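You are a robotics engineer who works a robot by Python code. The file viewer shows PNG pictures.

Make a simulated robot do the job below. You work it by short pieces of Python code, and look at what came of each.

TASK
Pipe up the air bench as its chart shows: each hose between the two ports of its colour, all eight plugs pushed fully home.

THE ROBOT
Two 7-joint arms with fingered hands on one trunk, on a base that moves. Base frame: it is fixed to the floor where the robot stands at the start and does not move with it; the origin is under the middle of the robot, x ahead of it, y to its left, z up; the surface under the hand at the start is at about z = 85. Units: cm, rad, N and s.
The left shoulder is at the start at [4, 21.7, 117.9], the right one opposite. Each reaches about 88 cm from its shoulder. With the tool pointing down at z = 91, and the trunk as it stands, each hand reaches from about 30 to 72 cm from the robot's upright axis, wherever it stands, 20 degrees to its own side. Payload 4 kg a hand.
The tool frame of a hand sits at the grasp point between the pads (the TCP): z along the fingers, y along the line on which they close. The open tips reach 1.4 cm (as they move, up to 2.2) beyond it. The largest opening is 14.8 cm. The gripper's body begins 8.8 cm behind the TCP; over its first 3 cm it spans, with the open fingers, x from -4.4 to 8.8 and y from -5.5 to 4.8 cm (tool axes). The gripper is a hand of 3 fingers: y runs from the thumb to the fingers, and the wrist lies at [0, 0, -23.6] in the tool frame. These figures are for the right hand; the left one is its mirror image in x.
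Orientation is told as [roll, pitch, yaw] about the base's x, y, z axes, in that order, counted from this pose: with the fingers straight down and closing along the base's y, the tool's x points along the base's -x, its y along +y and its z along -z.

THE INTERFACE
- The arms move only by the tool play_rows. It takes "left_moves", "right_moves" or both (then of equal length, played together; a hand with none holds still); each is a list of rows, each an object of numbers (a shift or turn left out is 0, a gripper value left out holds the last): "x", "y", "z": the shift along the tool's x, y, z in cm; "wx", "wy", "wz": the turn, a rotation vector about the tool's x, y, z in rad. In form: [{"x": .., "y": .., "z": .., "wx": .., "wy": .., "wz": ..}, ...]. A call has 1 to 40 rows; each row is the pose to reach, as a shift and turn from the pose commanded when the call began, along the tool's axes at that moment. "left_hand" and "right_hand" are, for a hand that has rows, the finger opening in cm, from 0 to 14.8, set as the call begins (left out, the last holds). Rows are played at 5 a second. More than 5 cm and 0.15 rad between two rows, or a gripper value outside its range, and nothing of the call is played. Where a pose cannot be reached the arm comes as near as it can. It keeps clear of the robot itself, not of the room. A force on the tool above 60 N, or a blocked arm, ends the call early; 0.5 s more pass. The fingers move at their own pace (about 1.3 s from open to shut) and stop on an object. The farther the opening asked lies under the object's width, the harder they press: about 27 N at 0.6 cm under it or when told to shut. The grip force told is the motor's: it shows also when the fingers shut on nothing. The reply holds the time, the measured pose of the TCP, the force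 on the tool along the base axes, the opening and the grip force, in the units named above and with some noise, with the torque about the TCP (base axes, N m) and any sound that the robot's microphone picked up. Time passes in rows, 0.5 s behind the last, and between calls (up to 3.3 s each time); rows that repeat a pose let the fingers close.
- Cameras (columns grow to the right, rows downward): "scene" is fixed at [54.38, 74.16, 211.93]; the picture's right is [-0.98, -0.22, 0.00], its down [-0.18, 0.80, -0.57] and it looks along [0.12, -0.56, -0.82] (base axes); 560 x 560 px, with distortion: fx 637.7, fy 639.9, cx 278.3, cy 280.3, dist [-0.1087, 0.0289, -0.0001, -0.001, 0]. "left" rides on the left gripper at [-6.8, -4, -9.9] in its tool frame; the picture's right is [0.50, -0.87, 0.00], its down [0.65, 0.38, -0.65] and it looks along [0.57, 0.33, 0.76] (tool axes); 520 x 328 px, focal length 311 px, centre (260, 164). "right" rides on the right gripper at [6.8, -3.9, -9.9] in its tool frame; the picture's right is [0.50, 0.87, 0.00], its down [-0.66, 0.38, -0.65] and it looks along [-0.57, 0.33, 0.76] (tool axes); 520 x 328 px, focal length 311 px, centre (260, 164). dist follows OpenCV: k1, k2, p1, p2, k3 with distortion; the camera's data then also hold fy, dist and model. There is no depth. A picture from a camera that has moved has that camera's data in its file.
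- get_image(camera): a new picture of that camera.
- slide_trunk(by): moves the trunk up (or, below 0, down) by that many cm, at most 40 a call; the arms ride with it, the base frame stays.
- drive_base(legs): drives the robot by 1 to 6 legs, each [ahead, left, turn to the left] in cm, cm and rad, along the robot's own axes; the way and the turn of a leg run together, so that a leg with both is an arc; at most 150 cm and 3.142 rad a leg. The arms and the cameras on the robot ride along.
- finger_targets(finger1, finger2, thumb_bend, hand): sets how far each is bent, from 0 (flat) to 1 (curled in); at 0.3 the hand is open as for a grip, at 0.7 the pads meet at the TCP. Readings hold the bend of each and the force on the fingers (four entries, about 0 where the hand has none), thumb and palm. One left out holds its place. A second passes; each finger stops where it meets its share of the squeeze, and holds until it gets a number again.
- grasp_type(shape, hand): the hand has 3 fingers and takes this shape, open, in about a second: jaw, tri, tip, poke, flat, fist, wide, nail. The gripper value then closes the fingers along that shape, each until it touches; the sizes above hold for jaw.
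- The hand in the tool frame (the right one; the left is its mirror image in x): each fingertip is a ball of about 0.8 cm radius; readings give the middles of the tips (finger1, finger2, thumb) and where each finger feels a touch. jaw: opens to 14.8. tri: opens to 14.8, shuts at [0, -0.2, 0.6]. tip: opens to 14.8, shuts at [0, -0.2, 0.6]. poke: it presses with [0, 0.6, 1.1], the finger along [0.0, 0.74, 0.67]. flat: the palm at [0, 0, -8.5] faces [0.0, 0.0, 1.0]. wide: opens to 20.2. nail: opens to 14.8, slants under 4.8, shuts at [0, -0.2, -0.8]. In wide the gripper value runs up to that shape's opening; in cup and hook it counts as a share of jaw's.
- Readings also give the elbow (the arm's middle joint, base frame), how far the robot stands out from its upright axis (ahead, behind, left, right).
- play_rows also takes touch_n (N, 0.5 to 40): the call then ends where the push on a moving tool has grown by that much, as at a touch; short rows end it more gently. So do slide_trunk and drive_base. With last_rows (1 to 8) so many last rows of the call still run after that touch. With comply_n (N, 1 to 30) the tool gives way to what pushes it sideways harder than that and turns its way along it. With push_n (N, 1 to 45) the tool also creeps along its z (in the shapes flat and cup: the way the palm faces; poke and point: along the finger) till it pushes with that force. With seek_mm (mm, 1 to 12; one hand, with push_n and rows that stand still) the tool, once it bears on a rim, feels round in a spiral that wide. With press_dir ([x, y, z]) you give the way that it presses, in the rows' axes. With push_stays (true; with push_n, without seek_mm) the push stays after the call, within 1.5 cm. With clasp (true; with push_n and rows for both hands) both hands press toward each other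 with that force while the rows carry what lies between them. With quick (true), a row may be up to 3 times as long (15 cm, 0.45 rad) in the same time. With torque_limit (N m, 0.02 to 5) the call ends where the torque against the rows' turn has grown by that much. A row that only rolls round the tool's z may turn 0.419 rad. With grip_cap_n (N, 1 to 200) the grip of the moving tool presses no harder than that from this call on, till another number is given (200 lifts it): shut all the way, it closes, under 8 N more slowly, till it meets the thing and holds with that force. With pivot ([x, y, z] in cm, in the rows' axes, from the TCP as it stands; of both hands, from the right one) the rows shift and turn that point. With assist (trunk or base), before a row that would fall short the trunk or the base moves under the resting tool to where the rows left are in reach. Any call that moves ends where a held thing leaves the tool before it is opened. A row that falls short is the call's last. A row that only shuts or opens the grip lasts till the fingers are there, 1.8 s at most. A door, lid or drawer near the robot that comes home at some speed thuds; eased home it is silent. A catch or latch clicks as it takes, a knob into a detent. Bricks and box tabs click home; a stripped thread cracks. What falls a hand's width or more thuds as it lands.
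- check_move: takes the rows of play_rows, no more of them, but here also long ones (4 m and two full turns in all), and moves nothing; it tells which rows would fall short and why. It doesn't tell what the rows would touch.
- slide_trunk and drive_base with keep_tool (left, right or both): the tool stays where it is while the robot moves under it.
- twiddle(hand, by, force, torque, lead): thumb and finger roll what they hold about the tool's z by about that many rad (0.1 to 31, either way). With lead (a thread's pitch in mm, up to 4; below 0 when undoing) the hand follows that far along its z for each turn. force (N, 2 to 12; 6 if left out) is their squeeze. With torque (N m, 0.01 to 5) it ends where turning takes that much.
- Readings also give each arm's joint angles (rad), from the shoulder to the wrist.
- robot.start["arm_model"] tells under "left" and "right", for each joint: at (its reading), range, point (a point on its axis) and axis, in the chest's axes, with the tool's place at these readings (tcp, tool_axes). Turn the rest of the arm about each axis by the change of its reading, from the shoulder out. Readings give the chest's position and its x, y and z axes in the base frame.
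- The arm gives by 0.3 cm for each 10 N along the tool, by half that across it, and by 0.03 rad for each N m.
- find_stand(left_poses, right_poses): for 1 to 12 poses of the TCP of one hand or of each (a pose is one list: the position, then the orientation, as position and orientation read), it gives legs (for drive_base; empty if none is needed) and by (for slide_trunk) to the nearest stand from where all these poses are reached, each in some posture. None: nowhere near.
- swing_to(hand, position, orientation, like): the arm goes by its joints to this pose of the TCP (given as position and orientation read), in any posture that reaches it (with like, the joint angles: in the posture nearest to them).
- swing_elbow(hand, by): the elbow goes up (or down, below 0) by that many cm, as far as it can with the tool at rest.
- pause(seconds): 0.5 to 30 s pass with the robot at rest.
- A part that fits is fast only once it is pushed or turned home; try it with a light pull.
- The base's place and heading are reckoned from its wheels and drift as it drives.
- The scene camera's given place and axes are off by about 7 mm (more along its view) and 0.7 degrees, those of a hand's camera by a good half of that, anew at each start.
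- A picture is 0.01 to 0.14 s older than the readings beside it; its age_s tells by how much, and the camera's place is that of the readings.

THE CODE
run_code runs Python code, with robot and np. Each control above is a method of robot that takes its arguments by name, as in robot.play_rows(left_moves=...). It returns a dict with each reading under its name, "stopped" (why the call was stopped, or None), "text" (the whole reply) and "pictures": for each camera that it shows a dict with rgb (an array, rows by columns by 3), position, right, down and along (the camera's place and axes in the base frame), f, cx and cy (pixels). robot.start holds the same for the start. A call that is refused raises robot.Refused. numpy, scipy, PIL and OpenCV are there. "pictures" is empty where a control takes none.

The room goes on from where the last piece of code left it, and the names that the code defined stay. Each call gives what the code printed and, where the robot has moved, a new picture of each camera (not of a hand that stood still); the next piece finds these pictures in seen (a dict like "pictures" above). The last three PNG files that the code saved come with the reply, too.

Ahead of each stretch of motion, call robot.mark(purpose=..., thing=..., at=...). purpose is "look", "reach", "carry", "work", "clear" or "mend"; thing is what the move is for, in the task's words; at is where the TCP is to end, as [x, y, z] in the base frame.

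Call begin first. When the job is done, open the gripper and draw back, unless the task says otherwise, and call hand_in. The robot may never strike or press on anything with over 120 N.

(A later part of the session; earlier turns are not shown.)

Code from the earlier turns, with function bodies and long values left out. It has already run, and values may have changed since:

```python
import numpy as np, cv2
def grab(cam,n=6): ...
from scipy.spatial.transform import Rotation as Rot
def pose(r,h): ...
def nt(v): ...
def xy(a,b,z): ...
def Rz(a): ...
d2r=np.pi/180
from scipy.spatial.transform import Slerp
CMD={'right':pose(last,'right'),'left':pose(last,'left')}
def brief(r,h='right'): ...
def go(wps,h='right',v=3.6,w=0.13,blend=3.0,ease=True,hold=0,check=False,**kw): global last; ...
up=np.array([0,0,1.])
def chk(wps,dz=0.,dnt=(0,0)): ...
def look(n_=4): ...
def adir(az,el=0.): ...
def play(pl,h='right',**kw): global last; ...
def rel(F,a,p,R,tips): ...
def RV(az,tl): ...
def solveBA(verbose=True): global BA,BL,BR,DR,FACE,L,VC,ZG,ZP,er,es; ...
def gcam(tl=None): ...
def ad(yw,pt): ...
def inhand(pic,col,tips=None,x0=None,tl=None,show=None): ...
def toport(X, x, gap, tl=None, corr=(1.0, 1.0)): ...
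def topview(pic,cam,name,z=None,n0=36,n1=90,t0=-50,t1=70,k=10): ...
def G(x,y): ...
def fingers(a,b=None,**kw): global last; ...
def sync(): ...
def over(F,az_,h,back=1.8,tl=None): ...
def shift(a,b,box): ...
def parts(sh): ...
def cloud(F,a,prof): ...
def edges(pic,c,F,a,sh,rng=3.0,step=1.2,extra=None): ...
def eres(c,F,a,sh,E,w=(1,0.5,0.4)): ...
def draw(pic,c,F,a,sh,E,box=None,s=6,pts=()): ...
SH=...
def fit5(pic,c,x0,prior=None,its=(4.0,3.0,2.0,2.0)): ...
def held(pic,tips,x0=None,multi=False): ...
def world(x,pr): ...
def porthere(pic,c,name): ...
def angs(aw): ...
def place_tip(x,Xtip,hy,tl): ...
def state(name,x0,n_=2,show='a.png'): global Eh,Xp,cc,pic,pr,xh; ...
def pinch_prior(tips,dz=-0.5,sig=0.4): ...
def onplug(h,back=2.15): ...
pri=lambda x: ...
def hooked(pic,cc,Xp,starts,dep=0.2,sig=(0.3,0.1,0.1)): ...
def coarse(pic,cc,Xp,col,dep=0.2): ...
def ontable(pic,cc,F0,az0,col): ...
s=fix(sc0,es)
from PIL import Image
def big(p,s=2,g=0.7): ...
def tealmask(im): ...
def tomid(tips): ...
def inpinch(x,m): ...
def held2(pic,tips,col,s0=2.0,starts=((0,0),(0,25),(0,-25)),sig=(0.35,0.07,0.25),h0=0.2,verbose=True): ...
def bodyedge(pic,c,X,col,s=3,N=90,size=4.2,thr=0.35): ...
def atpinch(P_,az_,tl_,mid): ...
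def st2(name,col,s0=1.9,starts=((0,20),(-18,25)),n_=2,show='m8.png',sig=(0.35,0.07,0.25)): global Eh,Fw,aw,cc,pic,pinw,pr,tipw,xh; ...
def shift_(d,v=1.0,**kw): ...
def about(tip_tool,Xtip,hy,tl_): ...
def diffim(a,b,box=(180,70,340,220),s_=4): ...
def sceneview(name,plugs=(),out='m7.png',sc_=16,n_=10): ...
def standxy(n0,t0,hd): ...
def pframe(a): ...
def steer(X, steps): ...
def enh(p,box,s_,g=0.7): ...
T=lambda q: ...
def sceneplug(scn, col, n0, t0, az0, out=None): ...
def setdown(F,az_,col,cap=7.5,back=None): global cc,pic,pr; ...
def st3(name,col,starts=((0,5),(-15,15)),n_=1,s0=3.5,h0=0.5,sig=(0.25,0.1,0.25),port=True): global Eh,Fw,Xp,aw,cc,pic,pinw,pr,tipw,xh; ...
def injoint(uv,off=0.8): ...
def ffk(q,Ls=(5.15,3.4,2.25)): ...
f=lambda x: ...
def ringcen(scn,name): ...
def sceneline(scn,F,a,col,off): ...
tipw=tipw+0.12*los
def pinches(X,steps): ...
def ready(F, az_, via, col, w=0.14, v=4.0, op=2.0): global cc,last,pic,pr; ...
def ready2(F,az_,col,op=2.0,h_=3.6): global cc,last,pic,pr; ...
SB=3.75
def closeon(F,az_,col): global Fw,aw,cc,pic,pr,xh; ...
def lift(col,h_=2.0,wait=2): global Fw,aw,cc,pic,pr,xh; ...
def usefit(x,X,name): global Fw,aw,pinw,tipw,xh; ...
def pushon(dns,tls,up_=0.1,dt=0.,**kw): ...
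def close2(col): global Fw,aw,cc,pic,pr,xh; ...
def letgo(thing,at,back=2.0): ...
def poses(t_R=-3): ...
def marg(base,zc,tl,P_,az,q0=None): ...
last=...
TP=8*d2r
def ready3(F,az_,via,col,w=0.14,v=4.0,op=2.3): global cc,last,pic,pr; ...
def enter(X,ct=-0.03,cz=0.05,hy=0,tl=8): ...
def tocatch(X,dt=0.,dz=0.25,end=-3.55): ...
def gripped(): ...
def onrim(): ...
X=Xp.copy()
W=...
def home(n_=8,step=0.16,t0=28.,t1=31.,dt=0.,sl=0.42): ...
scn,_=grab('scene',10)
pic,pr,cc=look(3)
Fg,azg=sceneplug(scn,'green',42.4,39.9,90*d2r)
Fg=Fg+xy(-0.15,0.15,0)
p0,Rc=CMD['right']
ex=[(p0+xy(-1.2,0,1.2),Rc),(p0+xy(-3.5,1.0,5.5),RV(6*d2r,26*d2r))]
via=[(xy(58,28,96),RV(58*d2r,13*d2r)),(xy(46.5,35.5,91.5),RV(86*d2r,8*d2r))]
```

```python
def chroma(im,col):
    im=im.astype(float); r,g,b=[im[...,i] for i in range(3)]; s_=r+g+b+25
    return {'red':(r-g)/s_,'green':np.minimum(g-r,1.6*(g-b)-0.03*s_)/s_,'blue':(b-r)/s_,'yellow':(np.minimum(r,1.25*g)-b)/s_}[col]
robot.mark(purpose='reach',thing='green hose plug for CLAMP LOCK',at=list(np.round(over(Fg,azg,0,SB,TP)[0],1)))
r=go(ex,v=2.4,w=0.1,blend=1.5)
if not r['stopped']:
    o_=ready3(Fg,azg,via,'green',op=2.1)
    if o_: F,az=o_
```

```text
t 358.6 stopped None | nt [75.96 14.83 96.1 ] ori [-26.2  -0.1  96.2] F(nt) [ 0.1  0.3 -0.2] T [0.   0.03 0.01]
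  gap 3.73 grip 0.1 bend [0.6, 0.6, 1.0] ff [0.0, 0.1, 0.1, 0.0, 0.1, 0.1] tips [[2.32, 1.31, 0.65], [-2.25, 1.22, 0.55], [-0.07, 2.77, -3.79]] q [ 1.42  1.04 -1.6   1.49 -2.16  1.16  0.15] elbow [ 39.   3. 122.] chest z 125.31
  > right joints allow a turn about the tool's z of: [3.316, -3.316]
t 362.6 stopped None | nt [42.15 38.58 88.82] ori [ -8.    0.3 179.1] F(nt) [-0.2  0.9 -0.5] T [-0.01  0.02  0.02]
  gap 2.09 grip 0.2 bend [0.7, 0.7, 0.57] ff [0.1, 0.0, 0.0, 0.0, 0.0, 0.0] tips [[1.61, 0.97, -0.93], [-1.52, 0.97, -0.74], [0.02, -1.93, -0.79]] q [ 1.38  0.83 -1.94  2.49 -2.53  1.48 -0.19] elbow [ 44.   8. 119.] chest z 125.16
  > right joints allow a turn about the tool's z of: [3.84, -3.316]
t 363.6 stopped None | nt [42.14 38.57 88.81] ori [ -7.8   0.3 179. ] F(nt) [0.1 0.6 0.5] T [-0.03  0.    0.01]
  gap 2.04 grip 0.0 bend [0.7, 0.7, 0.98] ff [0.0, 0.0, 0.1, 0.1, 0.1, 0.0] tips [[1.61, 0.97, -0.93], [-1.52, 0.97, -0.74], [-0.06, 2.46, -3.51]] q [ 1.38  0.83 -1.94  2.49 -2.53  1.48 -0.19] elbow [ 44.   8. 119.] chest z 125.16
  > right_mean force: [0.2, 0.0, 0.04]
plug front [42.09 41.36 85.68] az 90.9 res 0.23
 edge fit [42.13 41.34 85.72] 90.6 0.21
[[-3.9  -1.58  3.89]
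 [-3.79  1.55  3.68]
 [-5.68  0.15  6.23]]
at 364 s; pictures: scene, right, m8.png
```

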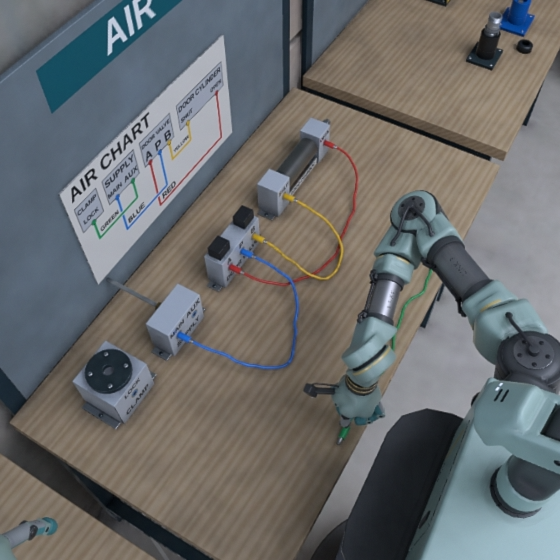

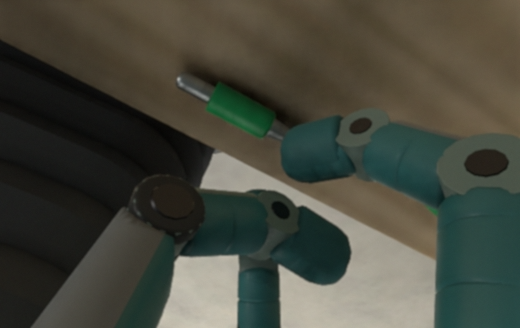

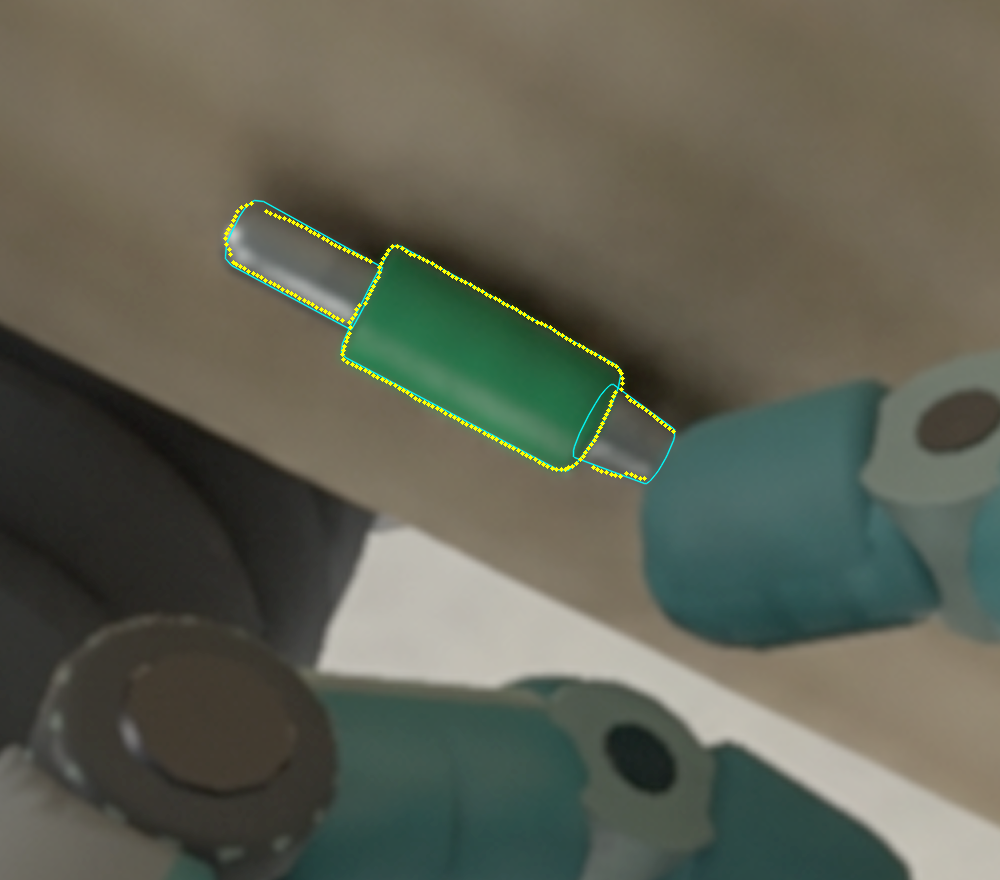

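```python
def setdown2(F,az_,col,cap=10):
    global pic,pr,cc
    CMD['right']=(pr[0],CMD['right'][1])
    r=play([over(F,az_,h_,SB,TP) for h_ in (2.7,1.9,1.1,0.5,0.15,-0.08,-0.22,-0.34,-0.45,-0.34)],touch_n=3,last_rows=1,grip_cap_n=cap)
    pic,pr,cc=look(3); F_,a_,E=ontable(pic,cc,F,az_,col); F_[2]=ZG; rl=rel(F_,adir(a_),*pr,r['right_fingertips']); print(rl.round(2)); return F_,a_,rl
F,az,rl=setdown2(F,az,'green')
ok=abs(rl[0,1]+rl[1,1])<0.5 and -4.15<rl[:2,0].mean()<-3.55 and rl[:2,2].mean()<0.5
print(ok)
if ok:
    close2('green')
    if not gripped(): close2('green')
    print(gripped(),onrim())
```

```text
t 366.5 stopped stopped in row 10 (right hand): the force on the tool changed by as much as was asked; the commanded pose now lies on the row's line, as far along as the tool got | nt [42.19 38.5  85.2 ] ori [  -7.8    0.3 -179.2] F(nt) [-0.2 -0.8  0.6] T [-0.05  0.03  0.  ]
  gap 2.66 grip 0.2 bend [0.7, 0.7, 1.0] ff [0.1, 1.2, 0.1, 0.0, 0.1, 0.0] tips [[1.61, 0.97, -0.93], [-1.52, 0.97, -0.74], [-0.02, 2.7, -4.32]] q [ 1.29  0.82 -1.97  2.42 -2.6   1.43 -0.22] elbow [ 44.   9. 117.] chest z 125.16
  > right_touch: [-, [-1.47, 1.34, -0.13], -]
  > right joints allow a turn about the tool's z of: [3.84, -3.316]
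  > stopped in row 10 (right hand): the force on the tool changed by as much as was asked; the commanded pose now lies on the row's line, as far along as the tool got
plug front [42.07 41.24 85.68] az 91.5 res 0.51
 edge fit [42.12 41.23 85.73] 91.1 0.27
[[-3.8  -1.62  0.25]
 [-3.75  1.51  0.05]
 [-5.96  0.04  3.37]]
True
t 368.0 stopped None | nt [42.21 38.47 85.19] ori [  -7.8    0.3 -179.3] F(nt) [-0.7 -0.  -0.3] T [0.01 0.03 0.03]
  gap 2.22 grip 1.1 bend [0.77, 0.74, 1.0] ff [0.8, 0.7, 0.0, 0.0, 0.0, 0.1] tips [[0.7, 0.24, -1.65], [-1.09, 0.31, -1.11], [-0.02, 2.7, -4.32]] q [ 1.29  0.82 -1.97  2.42 -2.6   1.42 -0.22] elbow [ 44.   9. 117.] chest z 125.16
  > right_mean force: [-0.07, -0.4, 0.54]
  > right_touch: [[0.33, -0.53, -0.91], [-0.82, -0.29, -0.71], -]
 costs [(np.float64(22.9), [6.0, 22.0]), (np.float64(32.8), [-0.0, 30.0])] 
 body: tip [3.76 0.68 2.81] [ 6.2 22.4] [3.5  0.02 0.17] 
 edge: tip [3.82 0.79 2.67] [ 5.7 22.7] pinch s,l,h [ 3.51 -0.12  0.36] cost 27.0 sec 1.0
[41.52 41.52 86.14] [95.9  0.6]
t 369.4 stopped None | nt [42.27 38.5  85.2 ] ori [  -7.8    0.3 -179.2] F(nt) [ 0.1 -1.3  2.7] T [-0.02  0.03  0.03]
  gap 2.44 grip 2.3 bend [0.76, 0.73, 1.0] ff [0.6, 3.2, 0.0, 0.1, 0.1, 0.0] tips [[0.62, 0.25, -1.04], [-1.07, 0.36, -0.73], [-0.02, 2.77, -4.16]] q [ 1.3   0.82 -1.97  2.42 -2.6   1.43 -0.22] elbow [ 44.   9. 117.] chest z 125.16
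  > right_mean force: [0.0, -0.33, 0.89]
  > right_touch: [[0.27, -0.41, -0.32], [-0.71, 0.57, -0.01], -]
 costs [(np.float64(13.1), [6.0, 23.0]), (np.float64(13.1), [6.0, 23.0])] 
 body: tip [3.95 0.57 2.48] [ 6.2 23.1] [3.5  0.16 0.12] 
 edge: tip [4.04 0.72 2.29] [ 5.6 23.2] pinch s,l,h [ 3.51 -0.03  0.34] cost 12.6 sec 1.09
[41.63 41.57 85.73] [96.   1.1]
False [[0.27, -0.41, -0.32], [-0.71, 0.57, -0.01], None]
at 369 s; pictures: scene, right, m8.png
```

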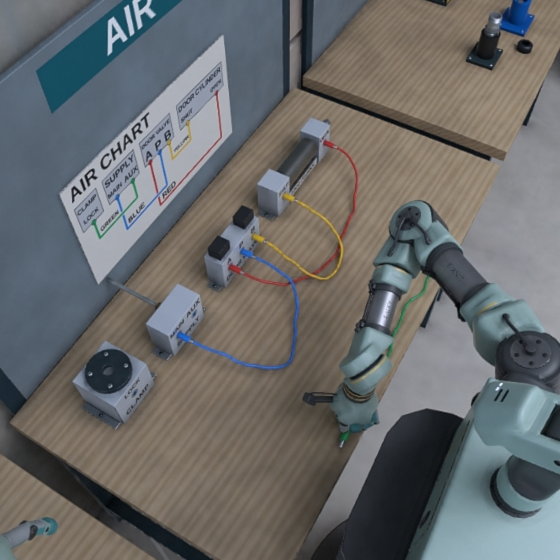

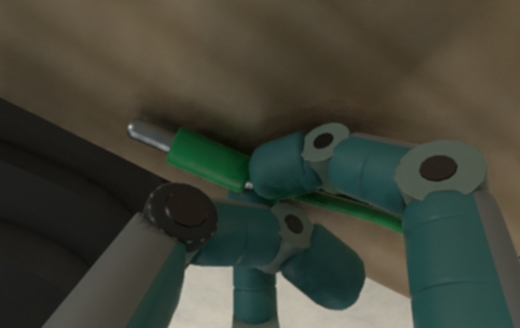

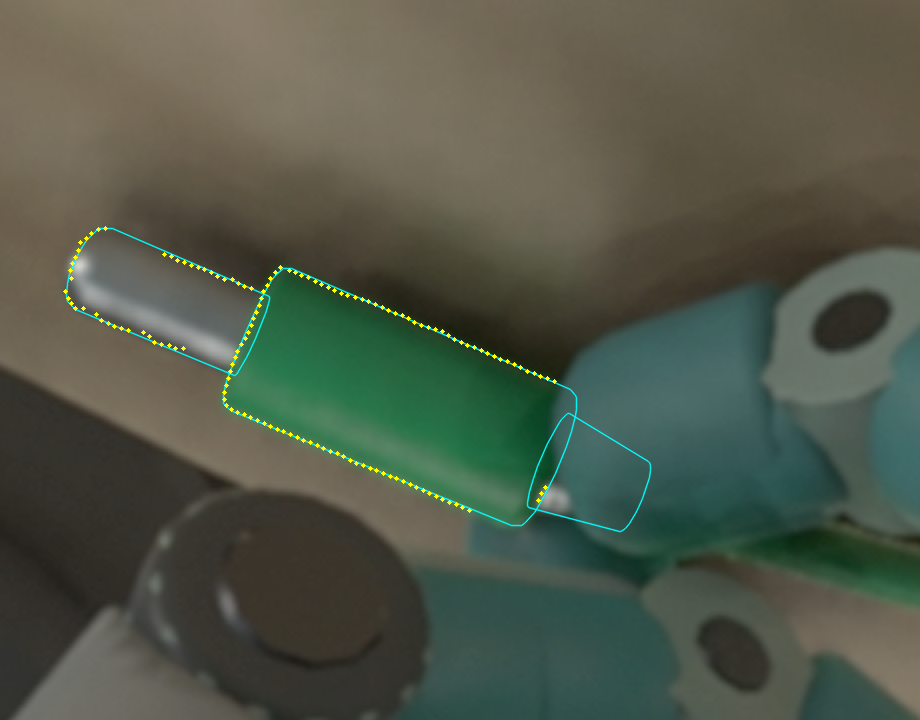

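```python
sync(); mid=np.mean(np.array(last['right_fingertips'])[:2],0)
robot.mark(purpose='carry',thing='green hose plug to CLAMP LOCK',at=list(np.round(atpinch((76.8,55.9,90.4),0,8,mid)[0],1)))
p0,Rc=CMD['right']
r=play([(p0+xy(a,b,c_),Rc) for a,b,c_ in ((0,0,0.15),(0.1,0.05,0.6),(0.6,0.4,1.2),(1.4,1.0,1.7),(2.1,1.5,1.95),(2.4,1.7,2.0))])
pic,pr,cc=look(2); xh,E,q_=held2(pic,last['right_fingertips'],'green',s0=3.55,starts=((5,23),),sig=(0.3,0.1,0.3),h0=0.35); Fw,aw=world(xh,pr); print(nt(Fw).round(2),angs(aw).round(1))
draw(pic,cc,Fw,aw,SH,E,box=(110,60,340,240),s=4).save('m8.png')
```

```text
t 371.3 stopped None | nt [44.7  40.25 87.15] ori [  -7.8    0.3 -179.2] F(nt) [-1.2  0.1 -0.4] T [ 0.01  0.   -0.02]
  gap 2.77 grip 0.3 bend [0.75, 0.71, 1.0] ff [0.5, 0.1, 0.0, 0.0, 0.1, 0.0] tips [[0.47, 0.24, -0.69], [-1.31, 0.47, -0.49], [-0.01, 2.73, -4.19]] q [ 1.35  0.77 -1.92  2.37 -2.49  1.44 -0.26] elbow [ 46.  10. 118.] chest z 125.16
  > right_touch: [[0.08, -0.29, -0.07], -, -]
  > right joints allow a turn about the tool's z of: [3.84, -3.316]
 costs [(np.float64(4.4), [4.0, 23.0])] 
 body: tip [4.24 0.78 1.77] [ 4.  23.4] [ 3.5  -0.02  0.61] 
 edge: tip [4.28 0.84 1.63] [ 3.8 22.9] pinch s,l,h [ 3.49 -0.1   0.71] cost 15.2 sec 0.69
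[43.92 43.33 87.03] [94.3  0.8]
at 372 s; pictures: scene, right, m8.png
```

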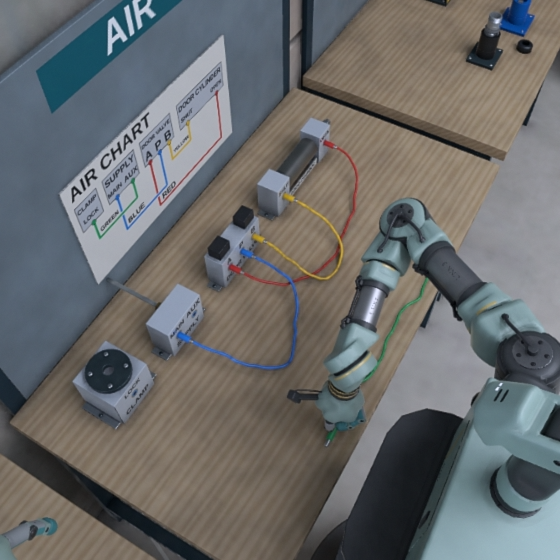

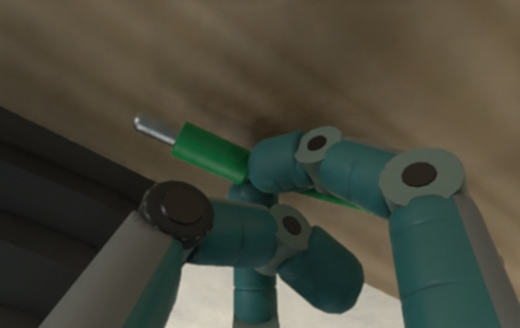

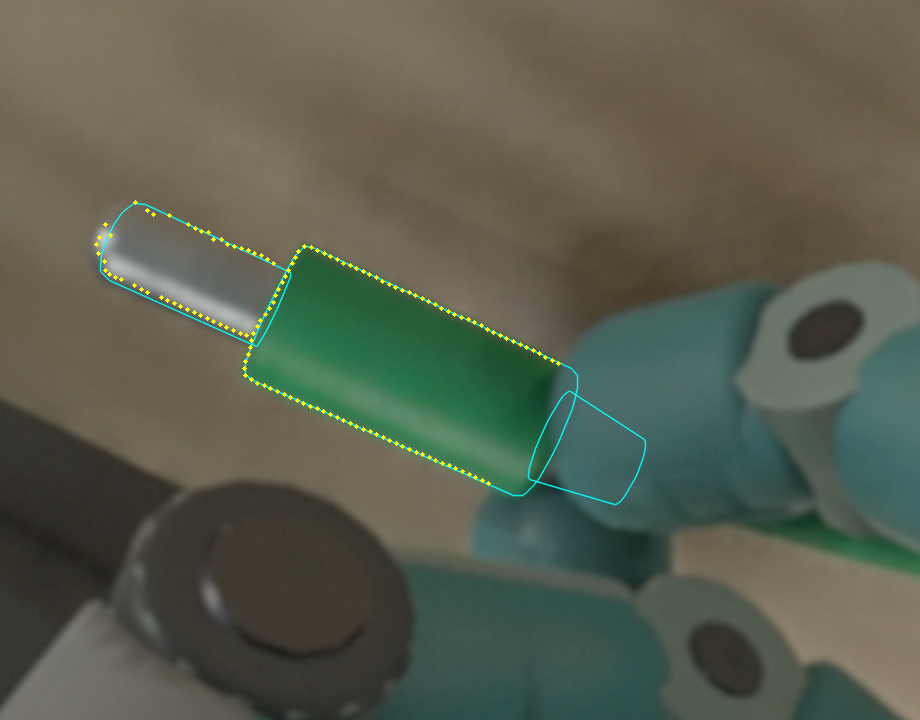

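```python
mid=np.mean(np.array(last['right_fingertips'])[:2],0); CMD['right']=(pr[0],CMD['right'][1])
W=[atpinch((49,47.5,88.0),72,8,mid),atpinch((57,53.8,88.2),44,8,mid),atpinch((68,56.2,88.9),15,8,mid),atpinch((76.6,55.8,90.7),0,8,mid)]
print(chk(W))
r=go(W,v=2.2,w=0.11,blend=1.8)
st3('LOCK','green',starts=((4,24),(14,33)),h0=0.7,s0=3.55,n_=4)
```

```text
every row is in reach
t 374.5 stopped stopped in row 12 (right hand): the held thing left the tool; the commanded pose is now the measured one | nt [57.86 53.57 87.54] ori [ -8.   -0.2 133.6] F(nt) [0.3 2.  0.4] T [ 0.   -0.01 -0.02]
  gap 3.19 grip 0.1 bend [0.73, 0.7, 1.0] ff [0.2, 0.5, 0.0, 0.1, 0.1, 0.1] tips [[0.32, 0.44, -0.1], [-1.03, 0.63, 0.06], [0.01, 2.7, -4.04]] q [ 1.28  0.36 -1.65  1.83 -2.47  1.63  0.31] elbow [ 52.  24. 115.] chest z 125.17
  > right_touch: [-, [-0.76, 0.16, 0.61], -]
  > right joints allow a turn about the tool's z of: [2.967, -3.84]
  > stopped in row 12 (right hand): the held thing left the tool; the commanded pose is now the measured one
 costs [(np.float64(18.8), [18.0, 21.0]), (np.float64(18.8), [18.0, 21.0])] 
 body: tip [4.75 1.85 0.27] [17.7 20.9] [3.73 0.16 1.45] 
 edge: tip [4.85 2.01 0.04] [17.5 20.7] pinch s,l,h [3.79 0.03 1.7 ] cost 22.2 sec 1.1
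port not found
tip-hole (n,t,z) [-23.52   2.34  -4.66] plug yaw,pitch [59.9 -0.3] pinch-hole [-26.03  -2.34  -2.94]
at 375 s; pictures: scene, right, m8.png, m7.png
```

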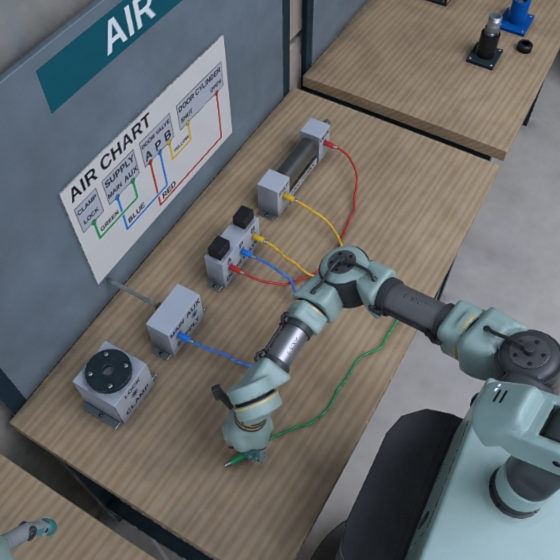

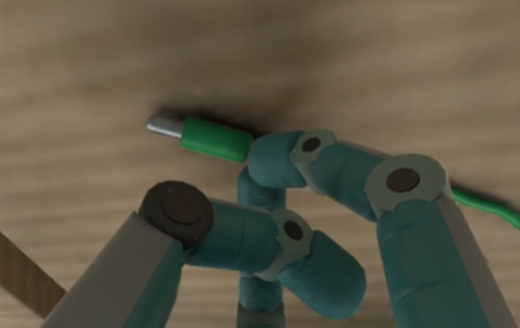

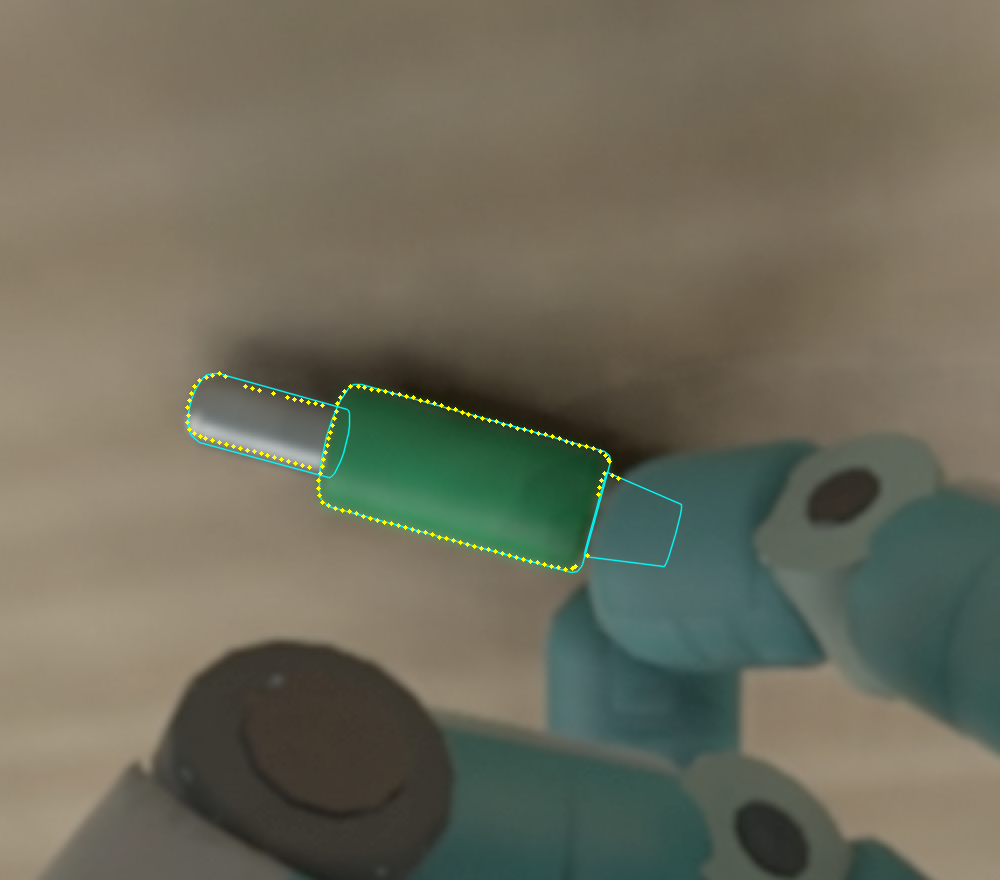

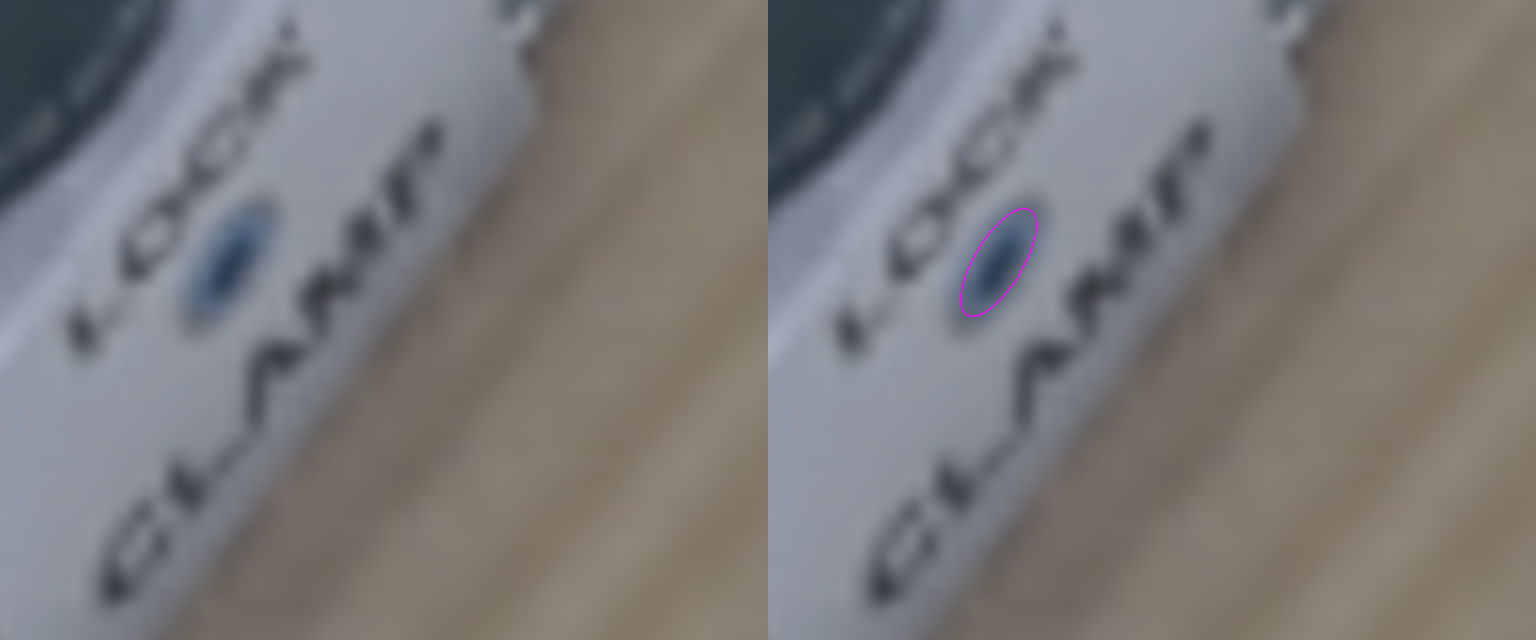

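```python
F=Fw.copy(); F[2]=ZG; az=angs(aw)[0]*d2r
F,az,E=ontable(pic,cc,F,az,'green'); F[2]=ZG
robot.mark(purpose='mend',thing='green hose plug that slipped out',at=list(np.round(over(F,az,0,SB,TP)[0],1)))
CMD['right']=(pr[0],CMD['right'][1]); p0,Rc=CMD['right']; p1,R1=over(F,az,3.8,SB,TP); sl=Slerp([0,1],Rot.from_matrix([Rc,R1]))
r=play([(p0+(p1-p0)*f_,sl(g_).as_matrix()) for f_,g_ in ((0.35,0.1),(0.7,0.32),(0.9,0.6),(1,0.85),(1,1))],right_hand=1.8,grip_cap_n=200)
last=r=robot.finger_targets(hand='right',thumb_bend=1); brief(r)
pic,pr,cc=look(3); F,az,E=ontable(pic,cc,F,az,'green'); F[2]=ZG; print(rel(F,adir(az),*pr,r['right_fingertips']).round(2))
draw(pic,cc,F,adir(az),SH,E,box=(120,20,370,240),s=4).save('m8.png')
```

```text
plug front [59.01 56.85 85.68] az 59.8 res 0.18
 edge fit [59.01 56.82 85.69] 59.7 0.2
t 376.5 stopped None | nt [57.54 54.44 89.03] ori [ -7.9  -0.1 149.3] F(nt) [ 0.2 -0.9  0.7] T [0.02 0.02 0.06]
  gap 1.8 grip 0.1 bend [0.71, 0.71, 0.58] ff [0.0, 0.0, 0.1, 0.1, 0.0, 0.0] tips [[1.57, 0.85, -0.81], [-1.47, 0.74, -0.78], [0.02, -1.69, -0.77]] q [ 1.34  0.35 -1.68  1.83 -2.38  1.59  0.06] elbow [ 52.  24. 117.] chest z 125.17
  > right joints allow a turn about the tool's z of: [3.316, -3.491]
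t 378.4 stopped None | nt [57.48 54.44 89.08] ori [ -7.9  -0.1 149.3] F(nt) [-0.3  0.  -0.2] T [0.01 0.01 0.01]
  gap 2.37 grip 0.1 bend [0.71, 0.71, 1.0] ff [0.0, 0.0, 0.0, 0.0, 0.0, 0.0] tips [[1.57, 0.85, -0.81], [-1.47, 0.74, -0.78], [-0.02, 2.81, -3.75]] q [ 1.34  0.35 -1.68  1.83 -2.38  1.59  0.07] elbow [ 52.  24. 117.] chest z 125.17
  > right_mean force: [-0.09, -0.09, -0.12]
plug front [58.93 56.95 85.68] az 59.4 res 0.3
 edge fit [58.95 56.92 85.69] 59.2 0.25
[[-3.81 -1.57  4.05]
 [-3.7   1.47  4.04]
 [-6.16  0.01  6.7 ]]
at 378 s; pictures: scene, right, m8.png
```

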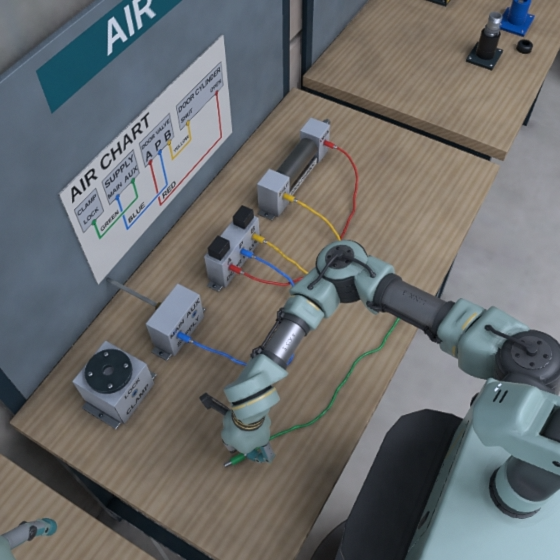

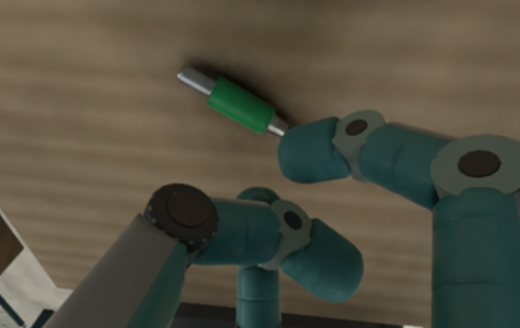

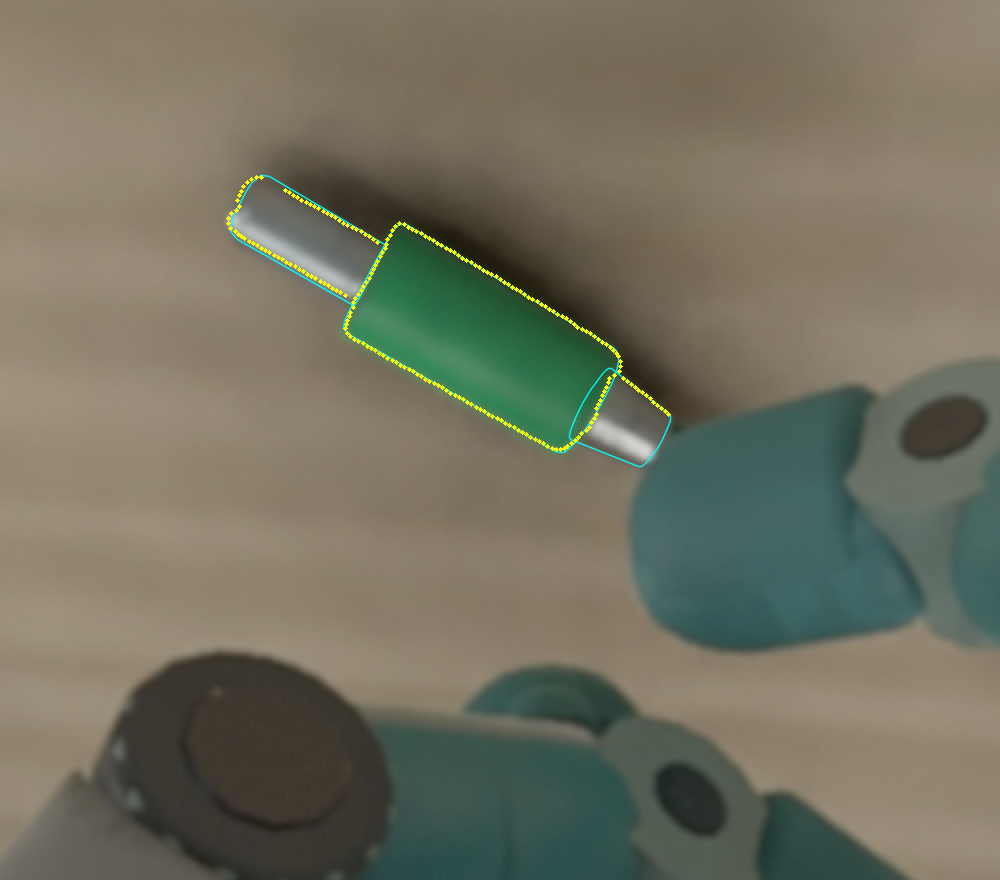

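```python
def setdown2(F,az_,col,cap=10,rise=0.14):
    global pic,pr,cc
    CMD['right']=(pr[0],CMD['right'][1])
    r=play([over(F,az_,h_,SB,TP) for h_ in (2.7,1.9,1.1,0.5,0.15,-0.08,-0.22,-0.34,-0.45,-0.45+rise)],touch_n=3,last_rows=1,grip_cap_n=cap)
    pic,pr,cc=look(3); F_,a_,E=ontable(pic,cc,F,az_,col); F_[2]=ZG; rl=rel(F_,adir(a_),*pr,r['right_fingertips']); print(rl.round(2)); return F_,a_,rl
F,az,rl=setdown2(F,az,'green')
ok=abs(rl[0,1]+rl[1,1])<0.4 and -4.1<rl[:2,0].mean()<-3.55 and rl[:2,2].mean()<0.4 and max(last['right_finger forces'][:2])<1.0
print(ok)
if ok:
    close2('green'); print(gripped(),onrim())
```

```text
t 381.4 stopped stopped in row 10 (right hand): the force on the tool changed by as much as was asked; the commanded pose now lies on the row's line, as far along as the tool got | nt [57.73 54.52 85.05] ori [ -7.9  -0.1 149.3] F(nt) [-0.5 -1.   1.9] T [-0.03  0.02  0.03]
  gap 2.52 grip 0.5 bend [0.71, 0.71, 1.0] ff [1.0, 0.4, 0.0, 0.1, 0.0, 0.1] tips [[1.48, 0.77, -0.84], [-1.54, 0.86, -0.88], [0.02, 2.81, -4.06]] q [ 1.27  0.34 -1.7   1.77 -2.42  1.52  0.06] elbow [ 52.  25. 114.] chest z 125.17
  > right_touch: [[1.49, 1.32, -0.12], [-1.49, 1.28, -0.11], -]
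  > right joints allow a turn about the tool's z of: [3.316, -3.491]
  > stopped in row 10 (right hand): the force on the tool changed by as much as was asked; the commanded pose now lies on the row's line, as far along as the tool got
plug front [59.09 56.97 85.68] az 59.5 res 0.28
 edge fit [59.08 56.92 85.68] 58.9 0.31
[[-3.62 -1.59  0.09]
 [-3.73  1.43  0.12]
 [-6.09 -0.15  3.  ]]
False
at 381 s; pictures: scene, right
```

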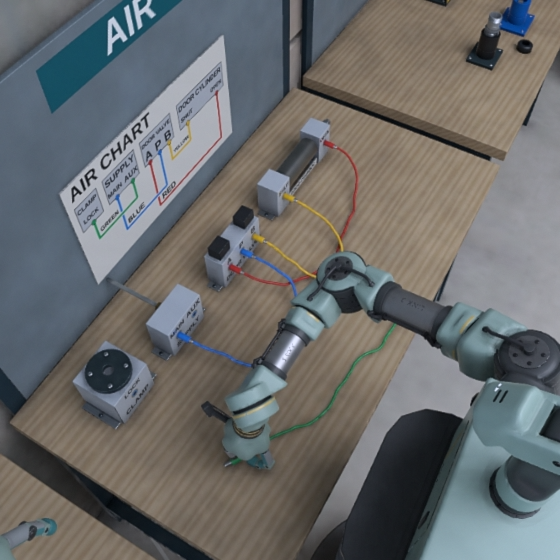

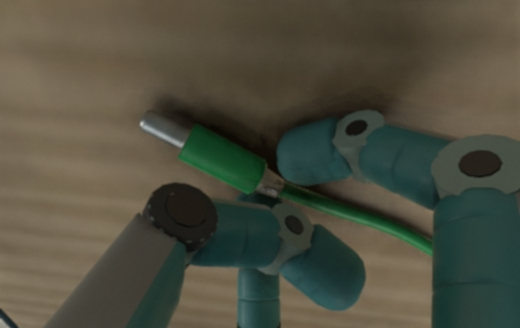

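```python
p0,Rc=CMD['right']; r=play([(p0+up*0.13,Rc)])
close2('green'); print(gripped(),onrim())
```

```text
t 382.2 stopped stopped in row 1 (right hand): the held thing left the tool; the commanded pose is now the measured one | nt [57.73 54.56 85.07] ori [ -8.    0.  149.2] F(nt) [-0.1 -1.8  1.1] T [ 0.01 -0.02 -0.01]
  gap 2.69 grip 0.6 bend [0.71, 0.71, 1.0] ff [0.9, 0.2, 0.1, 0.1, 0.0, 0.0] tips [[1.51, 0.85, -0.9], [-1.47, 0.94, -0.77], [0.07, 2.68, -4.3]] q [ 1.27  0.34 -1.7   1.77 -2.42  1.52  0.06] elbow [ 52.  25. 114.] chest z 125.17
  > right_touch: [[1.5, 1.25, -0.01], -, -]
  > right joints allow a turn about the tool's z of: [3.316, -3.491]
  > stopped in row 1 (right hand): the held thing left the tool; the commanded pose is now the measured one
t 383.6 stopped None | nt [57.71 54.59 85.01] ori [ -8.   -0.1 149.3] F(nt) [-0.2 -0.9  0.4] T [-0.01  0.03  0.01]
  gap 2.54 grip 1.0 bend [0.74, 0.75, 1.0] ff [0.7, 1.0, 0.1, 0.0, 0.0, 0.0] tips [[0.93, 0.38, -1.03], [-0.93, 0.36, -1.2], [-0.03, 2.71, -4.18]] q [ 1.27  0.34 -1.7   1.77 -2.42  1.52  0.06] elbow [ 52.  25. 114.] chest z 125.17
  > right_mean force: [-0.16, 0.08, 0.8]
  > right_touch: [[0.66, -0.21, -0.91], [-0.46, -0.43, -0.7], -]
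 costs [(np.float64(13.2), [-4.0, 23.0]), (np.float64(13.2), [-4.0, 23.0])] 
 body: tip [ 3.83 -0.41  2.68] [-3.9 23.4] [3.56 0.09 0.13] 
 edge: tip [ 3.89 -0.35  2.56] [-4.  22.9] pinch s,l,h [3.56 0.01 0.23] cost 17.4 sec 0.69
[59.51 57.06 85.9 ] [55.6  0.9]
False [[0.66, -0.21, -0.91], [-0.46, -0.43, -0.7], None]
at 384 s; pictures: scene, m8.png
```

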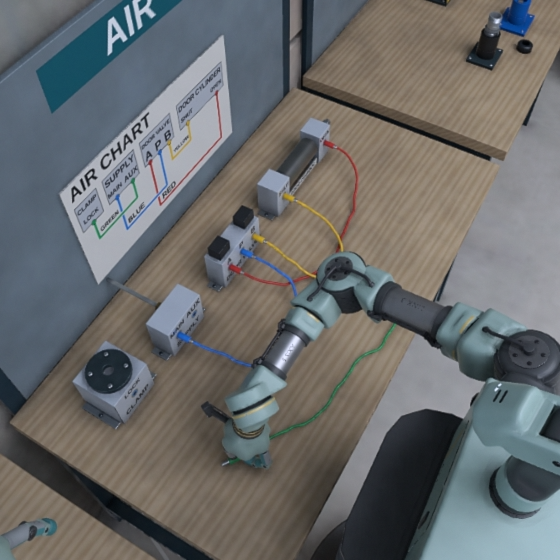

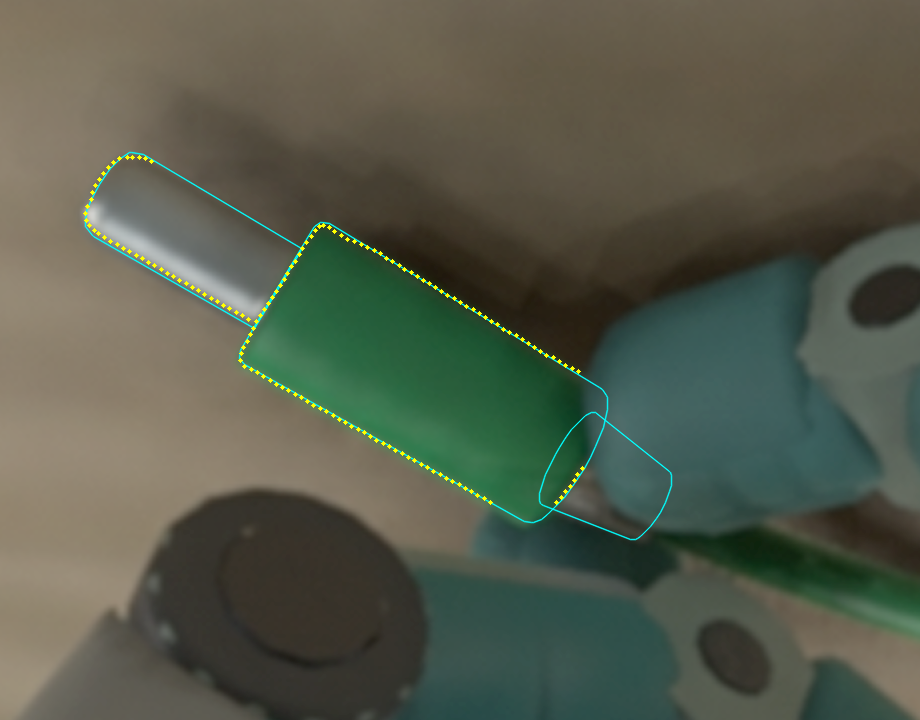

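```python
sync(); mid=np.mean(np.array(last['right_fingertips'])[:2],0)
robot.mark(purpose='carry',thing='green hose plug to CLAMP LOCK',at=list(np.round(atpinch((76.8,55.9,90.4),0,8,mid)[0],1)))
p0,Rc=CMD['right']
r=play([(p0+xy(a,b,c_),Rc) for a,b,c_ in ((0,0,0.1),(0.05,0.05,0.5),(0.3,0.2,1.1),(0.8,0.5,1.7),(1.2,0.7,1.95),(1.4,0.8,2.0))])
pic,pr,cc=look(2); xh,E,q_=held2(pic,last['right_fingertips'],'green',s0=3.55,starts=((-3,23),),sig=(0.3,0.1,0.3),h0=0.3); Fw,aw=world(xh,pr); print(nt(Fw).round(2),angs(aw).round(1))
draw(pic,cc,Fw,aw,SH,E,box=(110,60,340,240),s=4).save('m8.png')
```

```text
t 385.4 stopped None | nt [59.06 55.24 87.11] ori [ -8.   -0.1 149.3] F(nt) [0.  0.2 0.8] T [-0.01 -0.04  0.05]
  gap 2.66 grip 1.0 bend [0.75, 0.76, 1.0] ff [0.9, 1.2, 0.0, 0.1, 0.0, 0.0] tips [[0.79, 0.35, -1.06], [-0.98, 0.2, -1.34], [-0.03, 2.67, -4.3]] q [ 1.31  0.32 -1.68  1.73 -2.37  1.54  0.03] elbow [ 52.  25. 116.] chest z 125.17
  > right_touch: [[0.62, -0.3, -0.93], [-0.53, -0.43, -0.7], -]
  > right joints allow a turn about the tool's z of: [3.316, -3.316]
 costs [(np.float64(2.8), [-3.0, 25.0])] 
 body: tip [ 3.88 -0.15  2.73] [-3.2 25.2] [ 3.53 -0.02  0.36] 
 edge: tip [ 3.94 -0.1   2.64] [-2.7 24.2] pinch s,l,h [ 3.54 -0.02  0.37] cost 13.4 sec 0.73
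[60.73 57.98 88.01] [56.9  2.1]
at 385 s; pictures: scene, right, m8.png
```

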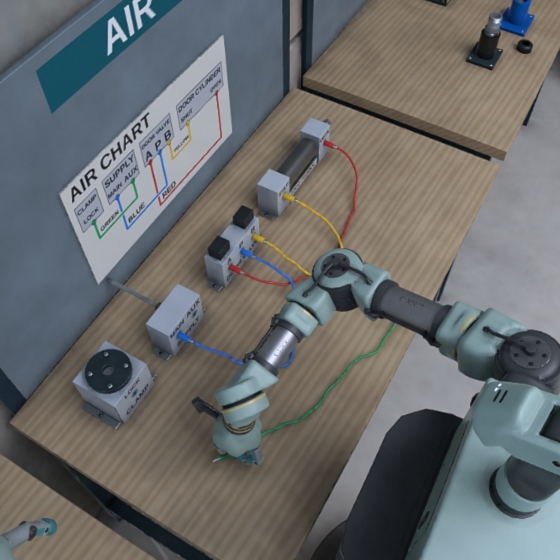

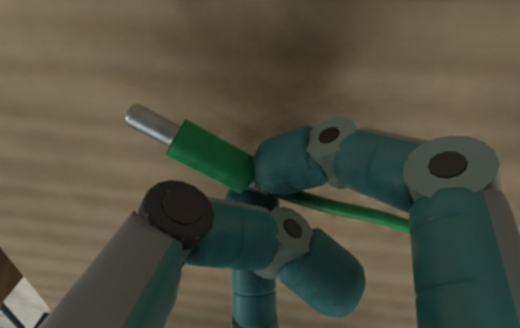

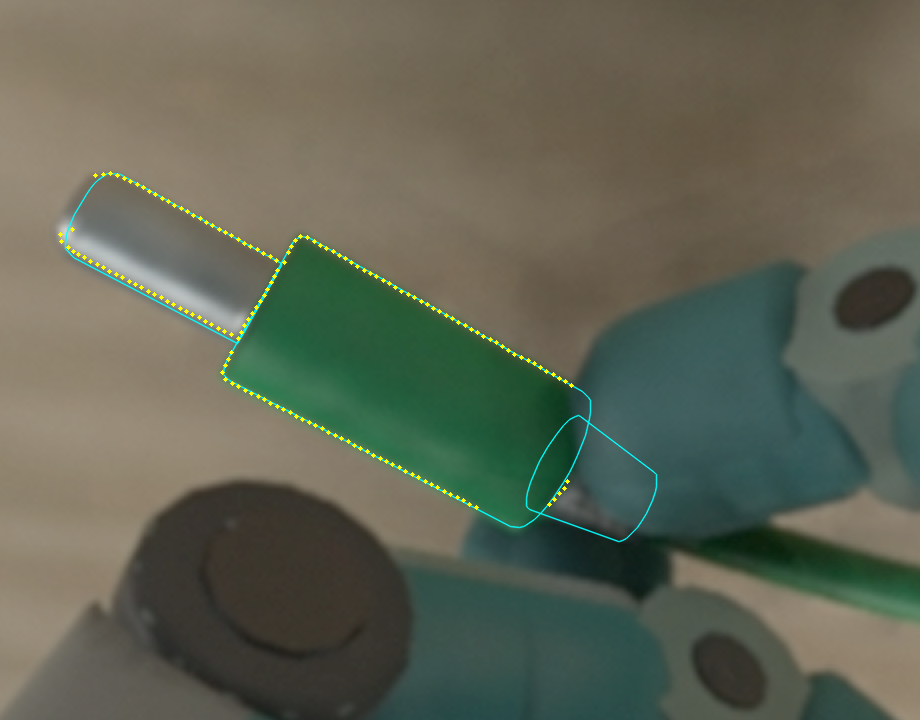

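```python
def still():
    tp=np.array(last['right_fingertips']); return tp[0,0]-tp[1,0]>1.55 and tp[:2,2].mean()<-0.75
def carry(wps,**kw):
    # wps: ((n,t,z),az,tilt); goes on if the call stops only because one nail lifts off the rim
    global mid
    for i in range(3):
        mid=np.mean(np.array(last['right_fingertips'])[:2],0)
        r=go([atpinch(a,b,c_,mid) for a,b,c_ in wps],**kw)
        if not r['stopped'] or 'left the tool' not in r['stopped'] or not still(): return r
        p,R=pose(r,'right'); P_=nt(p+R@mid); e=np.array(wps[-1][0]); d=np.linalg.norm(P_-e)
        if d<0.5: return r
        wps=[w_ for w_ in wps[:-1] if np.linalg.norm(np.array(w_[0])-e)<d-1.5]+[wps[-1]]
    return r
CMD['right']=(pr[0],CMD['right'][1])
wps=[((63,56.3,88.8),38,8),((70,56.5,89.6),14,8),((76.6,55.8,90.3),0,8)]
print(chk([atpinch(a,b,c_,mid) for a,b,c_ in wps]+[atpinch((78.6,55.9,90.3),0,8,mid),atpinch((81,55.9,91),0,31,mid)]))
r=carry(wps,v=2.2,w=0.11,blend=1.8)
st3('LOCK','green',starts=((0,26),(10,33)),h0=0.4,s0=3.55,n_=4)
```

```text
every row is in reach
t 389.5 stopped None | nt [77.07 55.71 89.1 ] ori [-8.   0.3 89.8] F(nt) [-0.6  0.6  0.1] T [ 0.02 -0.04  0.  ]
  gap 2.63 grip 1.3 bend [0.75, 0.76, 1.0] ff [0.5, 1.5, 0.0, 0.0, 0.0, 0.1] tips [[0.78, 0.19, -1.09], [-0.98, 0.2, -1.34], [-0.03, 2.67, -4.3]] q [ 1.34 -0.   -1.52  0.79 -2.36  1.61  0.39] elbow [ 53.  37. 117.] chest z 125.15
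  > right_touch: [[0.66, -0.42, -1.03], [-0.57, -0.51, -0.73], -]
  > right joints allow a turn about the tool's z of: [2.793, -3.491]
 costs [(np.float64(26.6), [1.0, 30.0]), (np.float64(26.6), [1.0, 30.0])] 
 body: tip [3.6  0.   3.32] [ 0.8 29.9] [3.44 0.16 0.13] 
 edge: tip [3.7  0.12 3.21] [ 1.5 29.8] pinch s,l,h [3.47 0.1  0.26] cost 15.7 sec 1.04
LOCK seen [82.91 55.97 90.38] map [83.32 55.77 90.39] ring 0.88
tip-hole (n,t,z) [-1.18 -0.14  0.34] plug yaw,pitch [1.3 7.9] pinch-hole [-6.17 -0.15 -0.08]
at 390 s; pictures: scene, right, m8.png, m7.png
```

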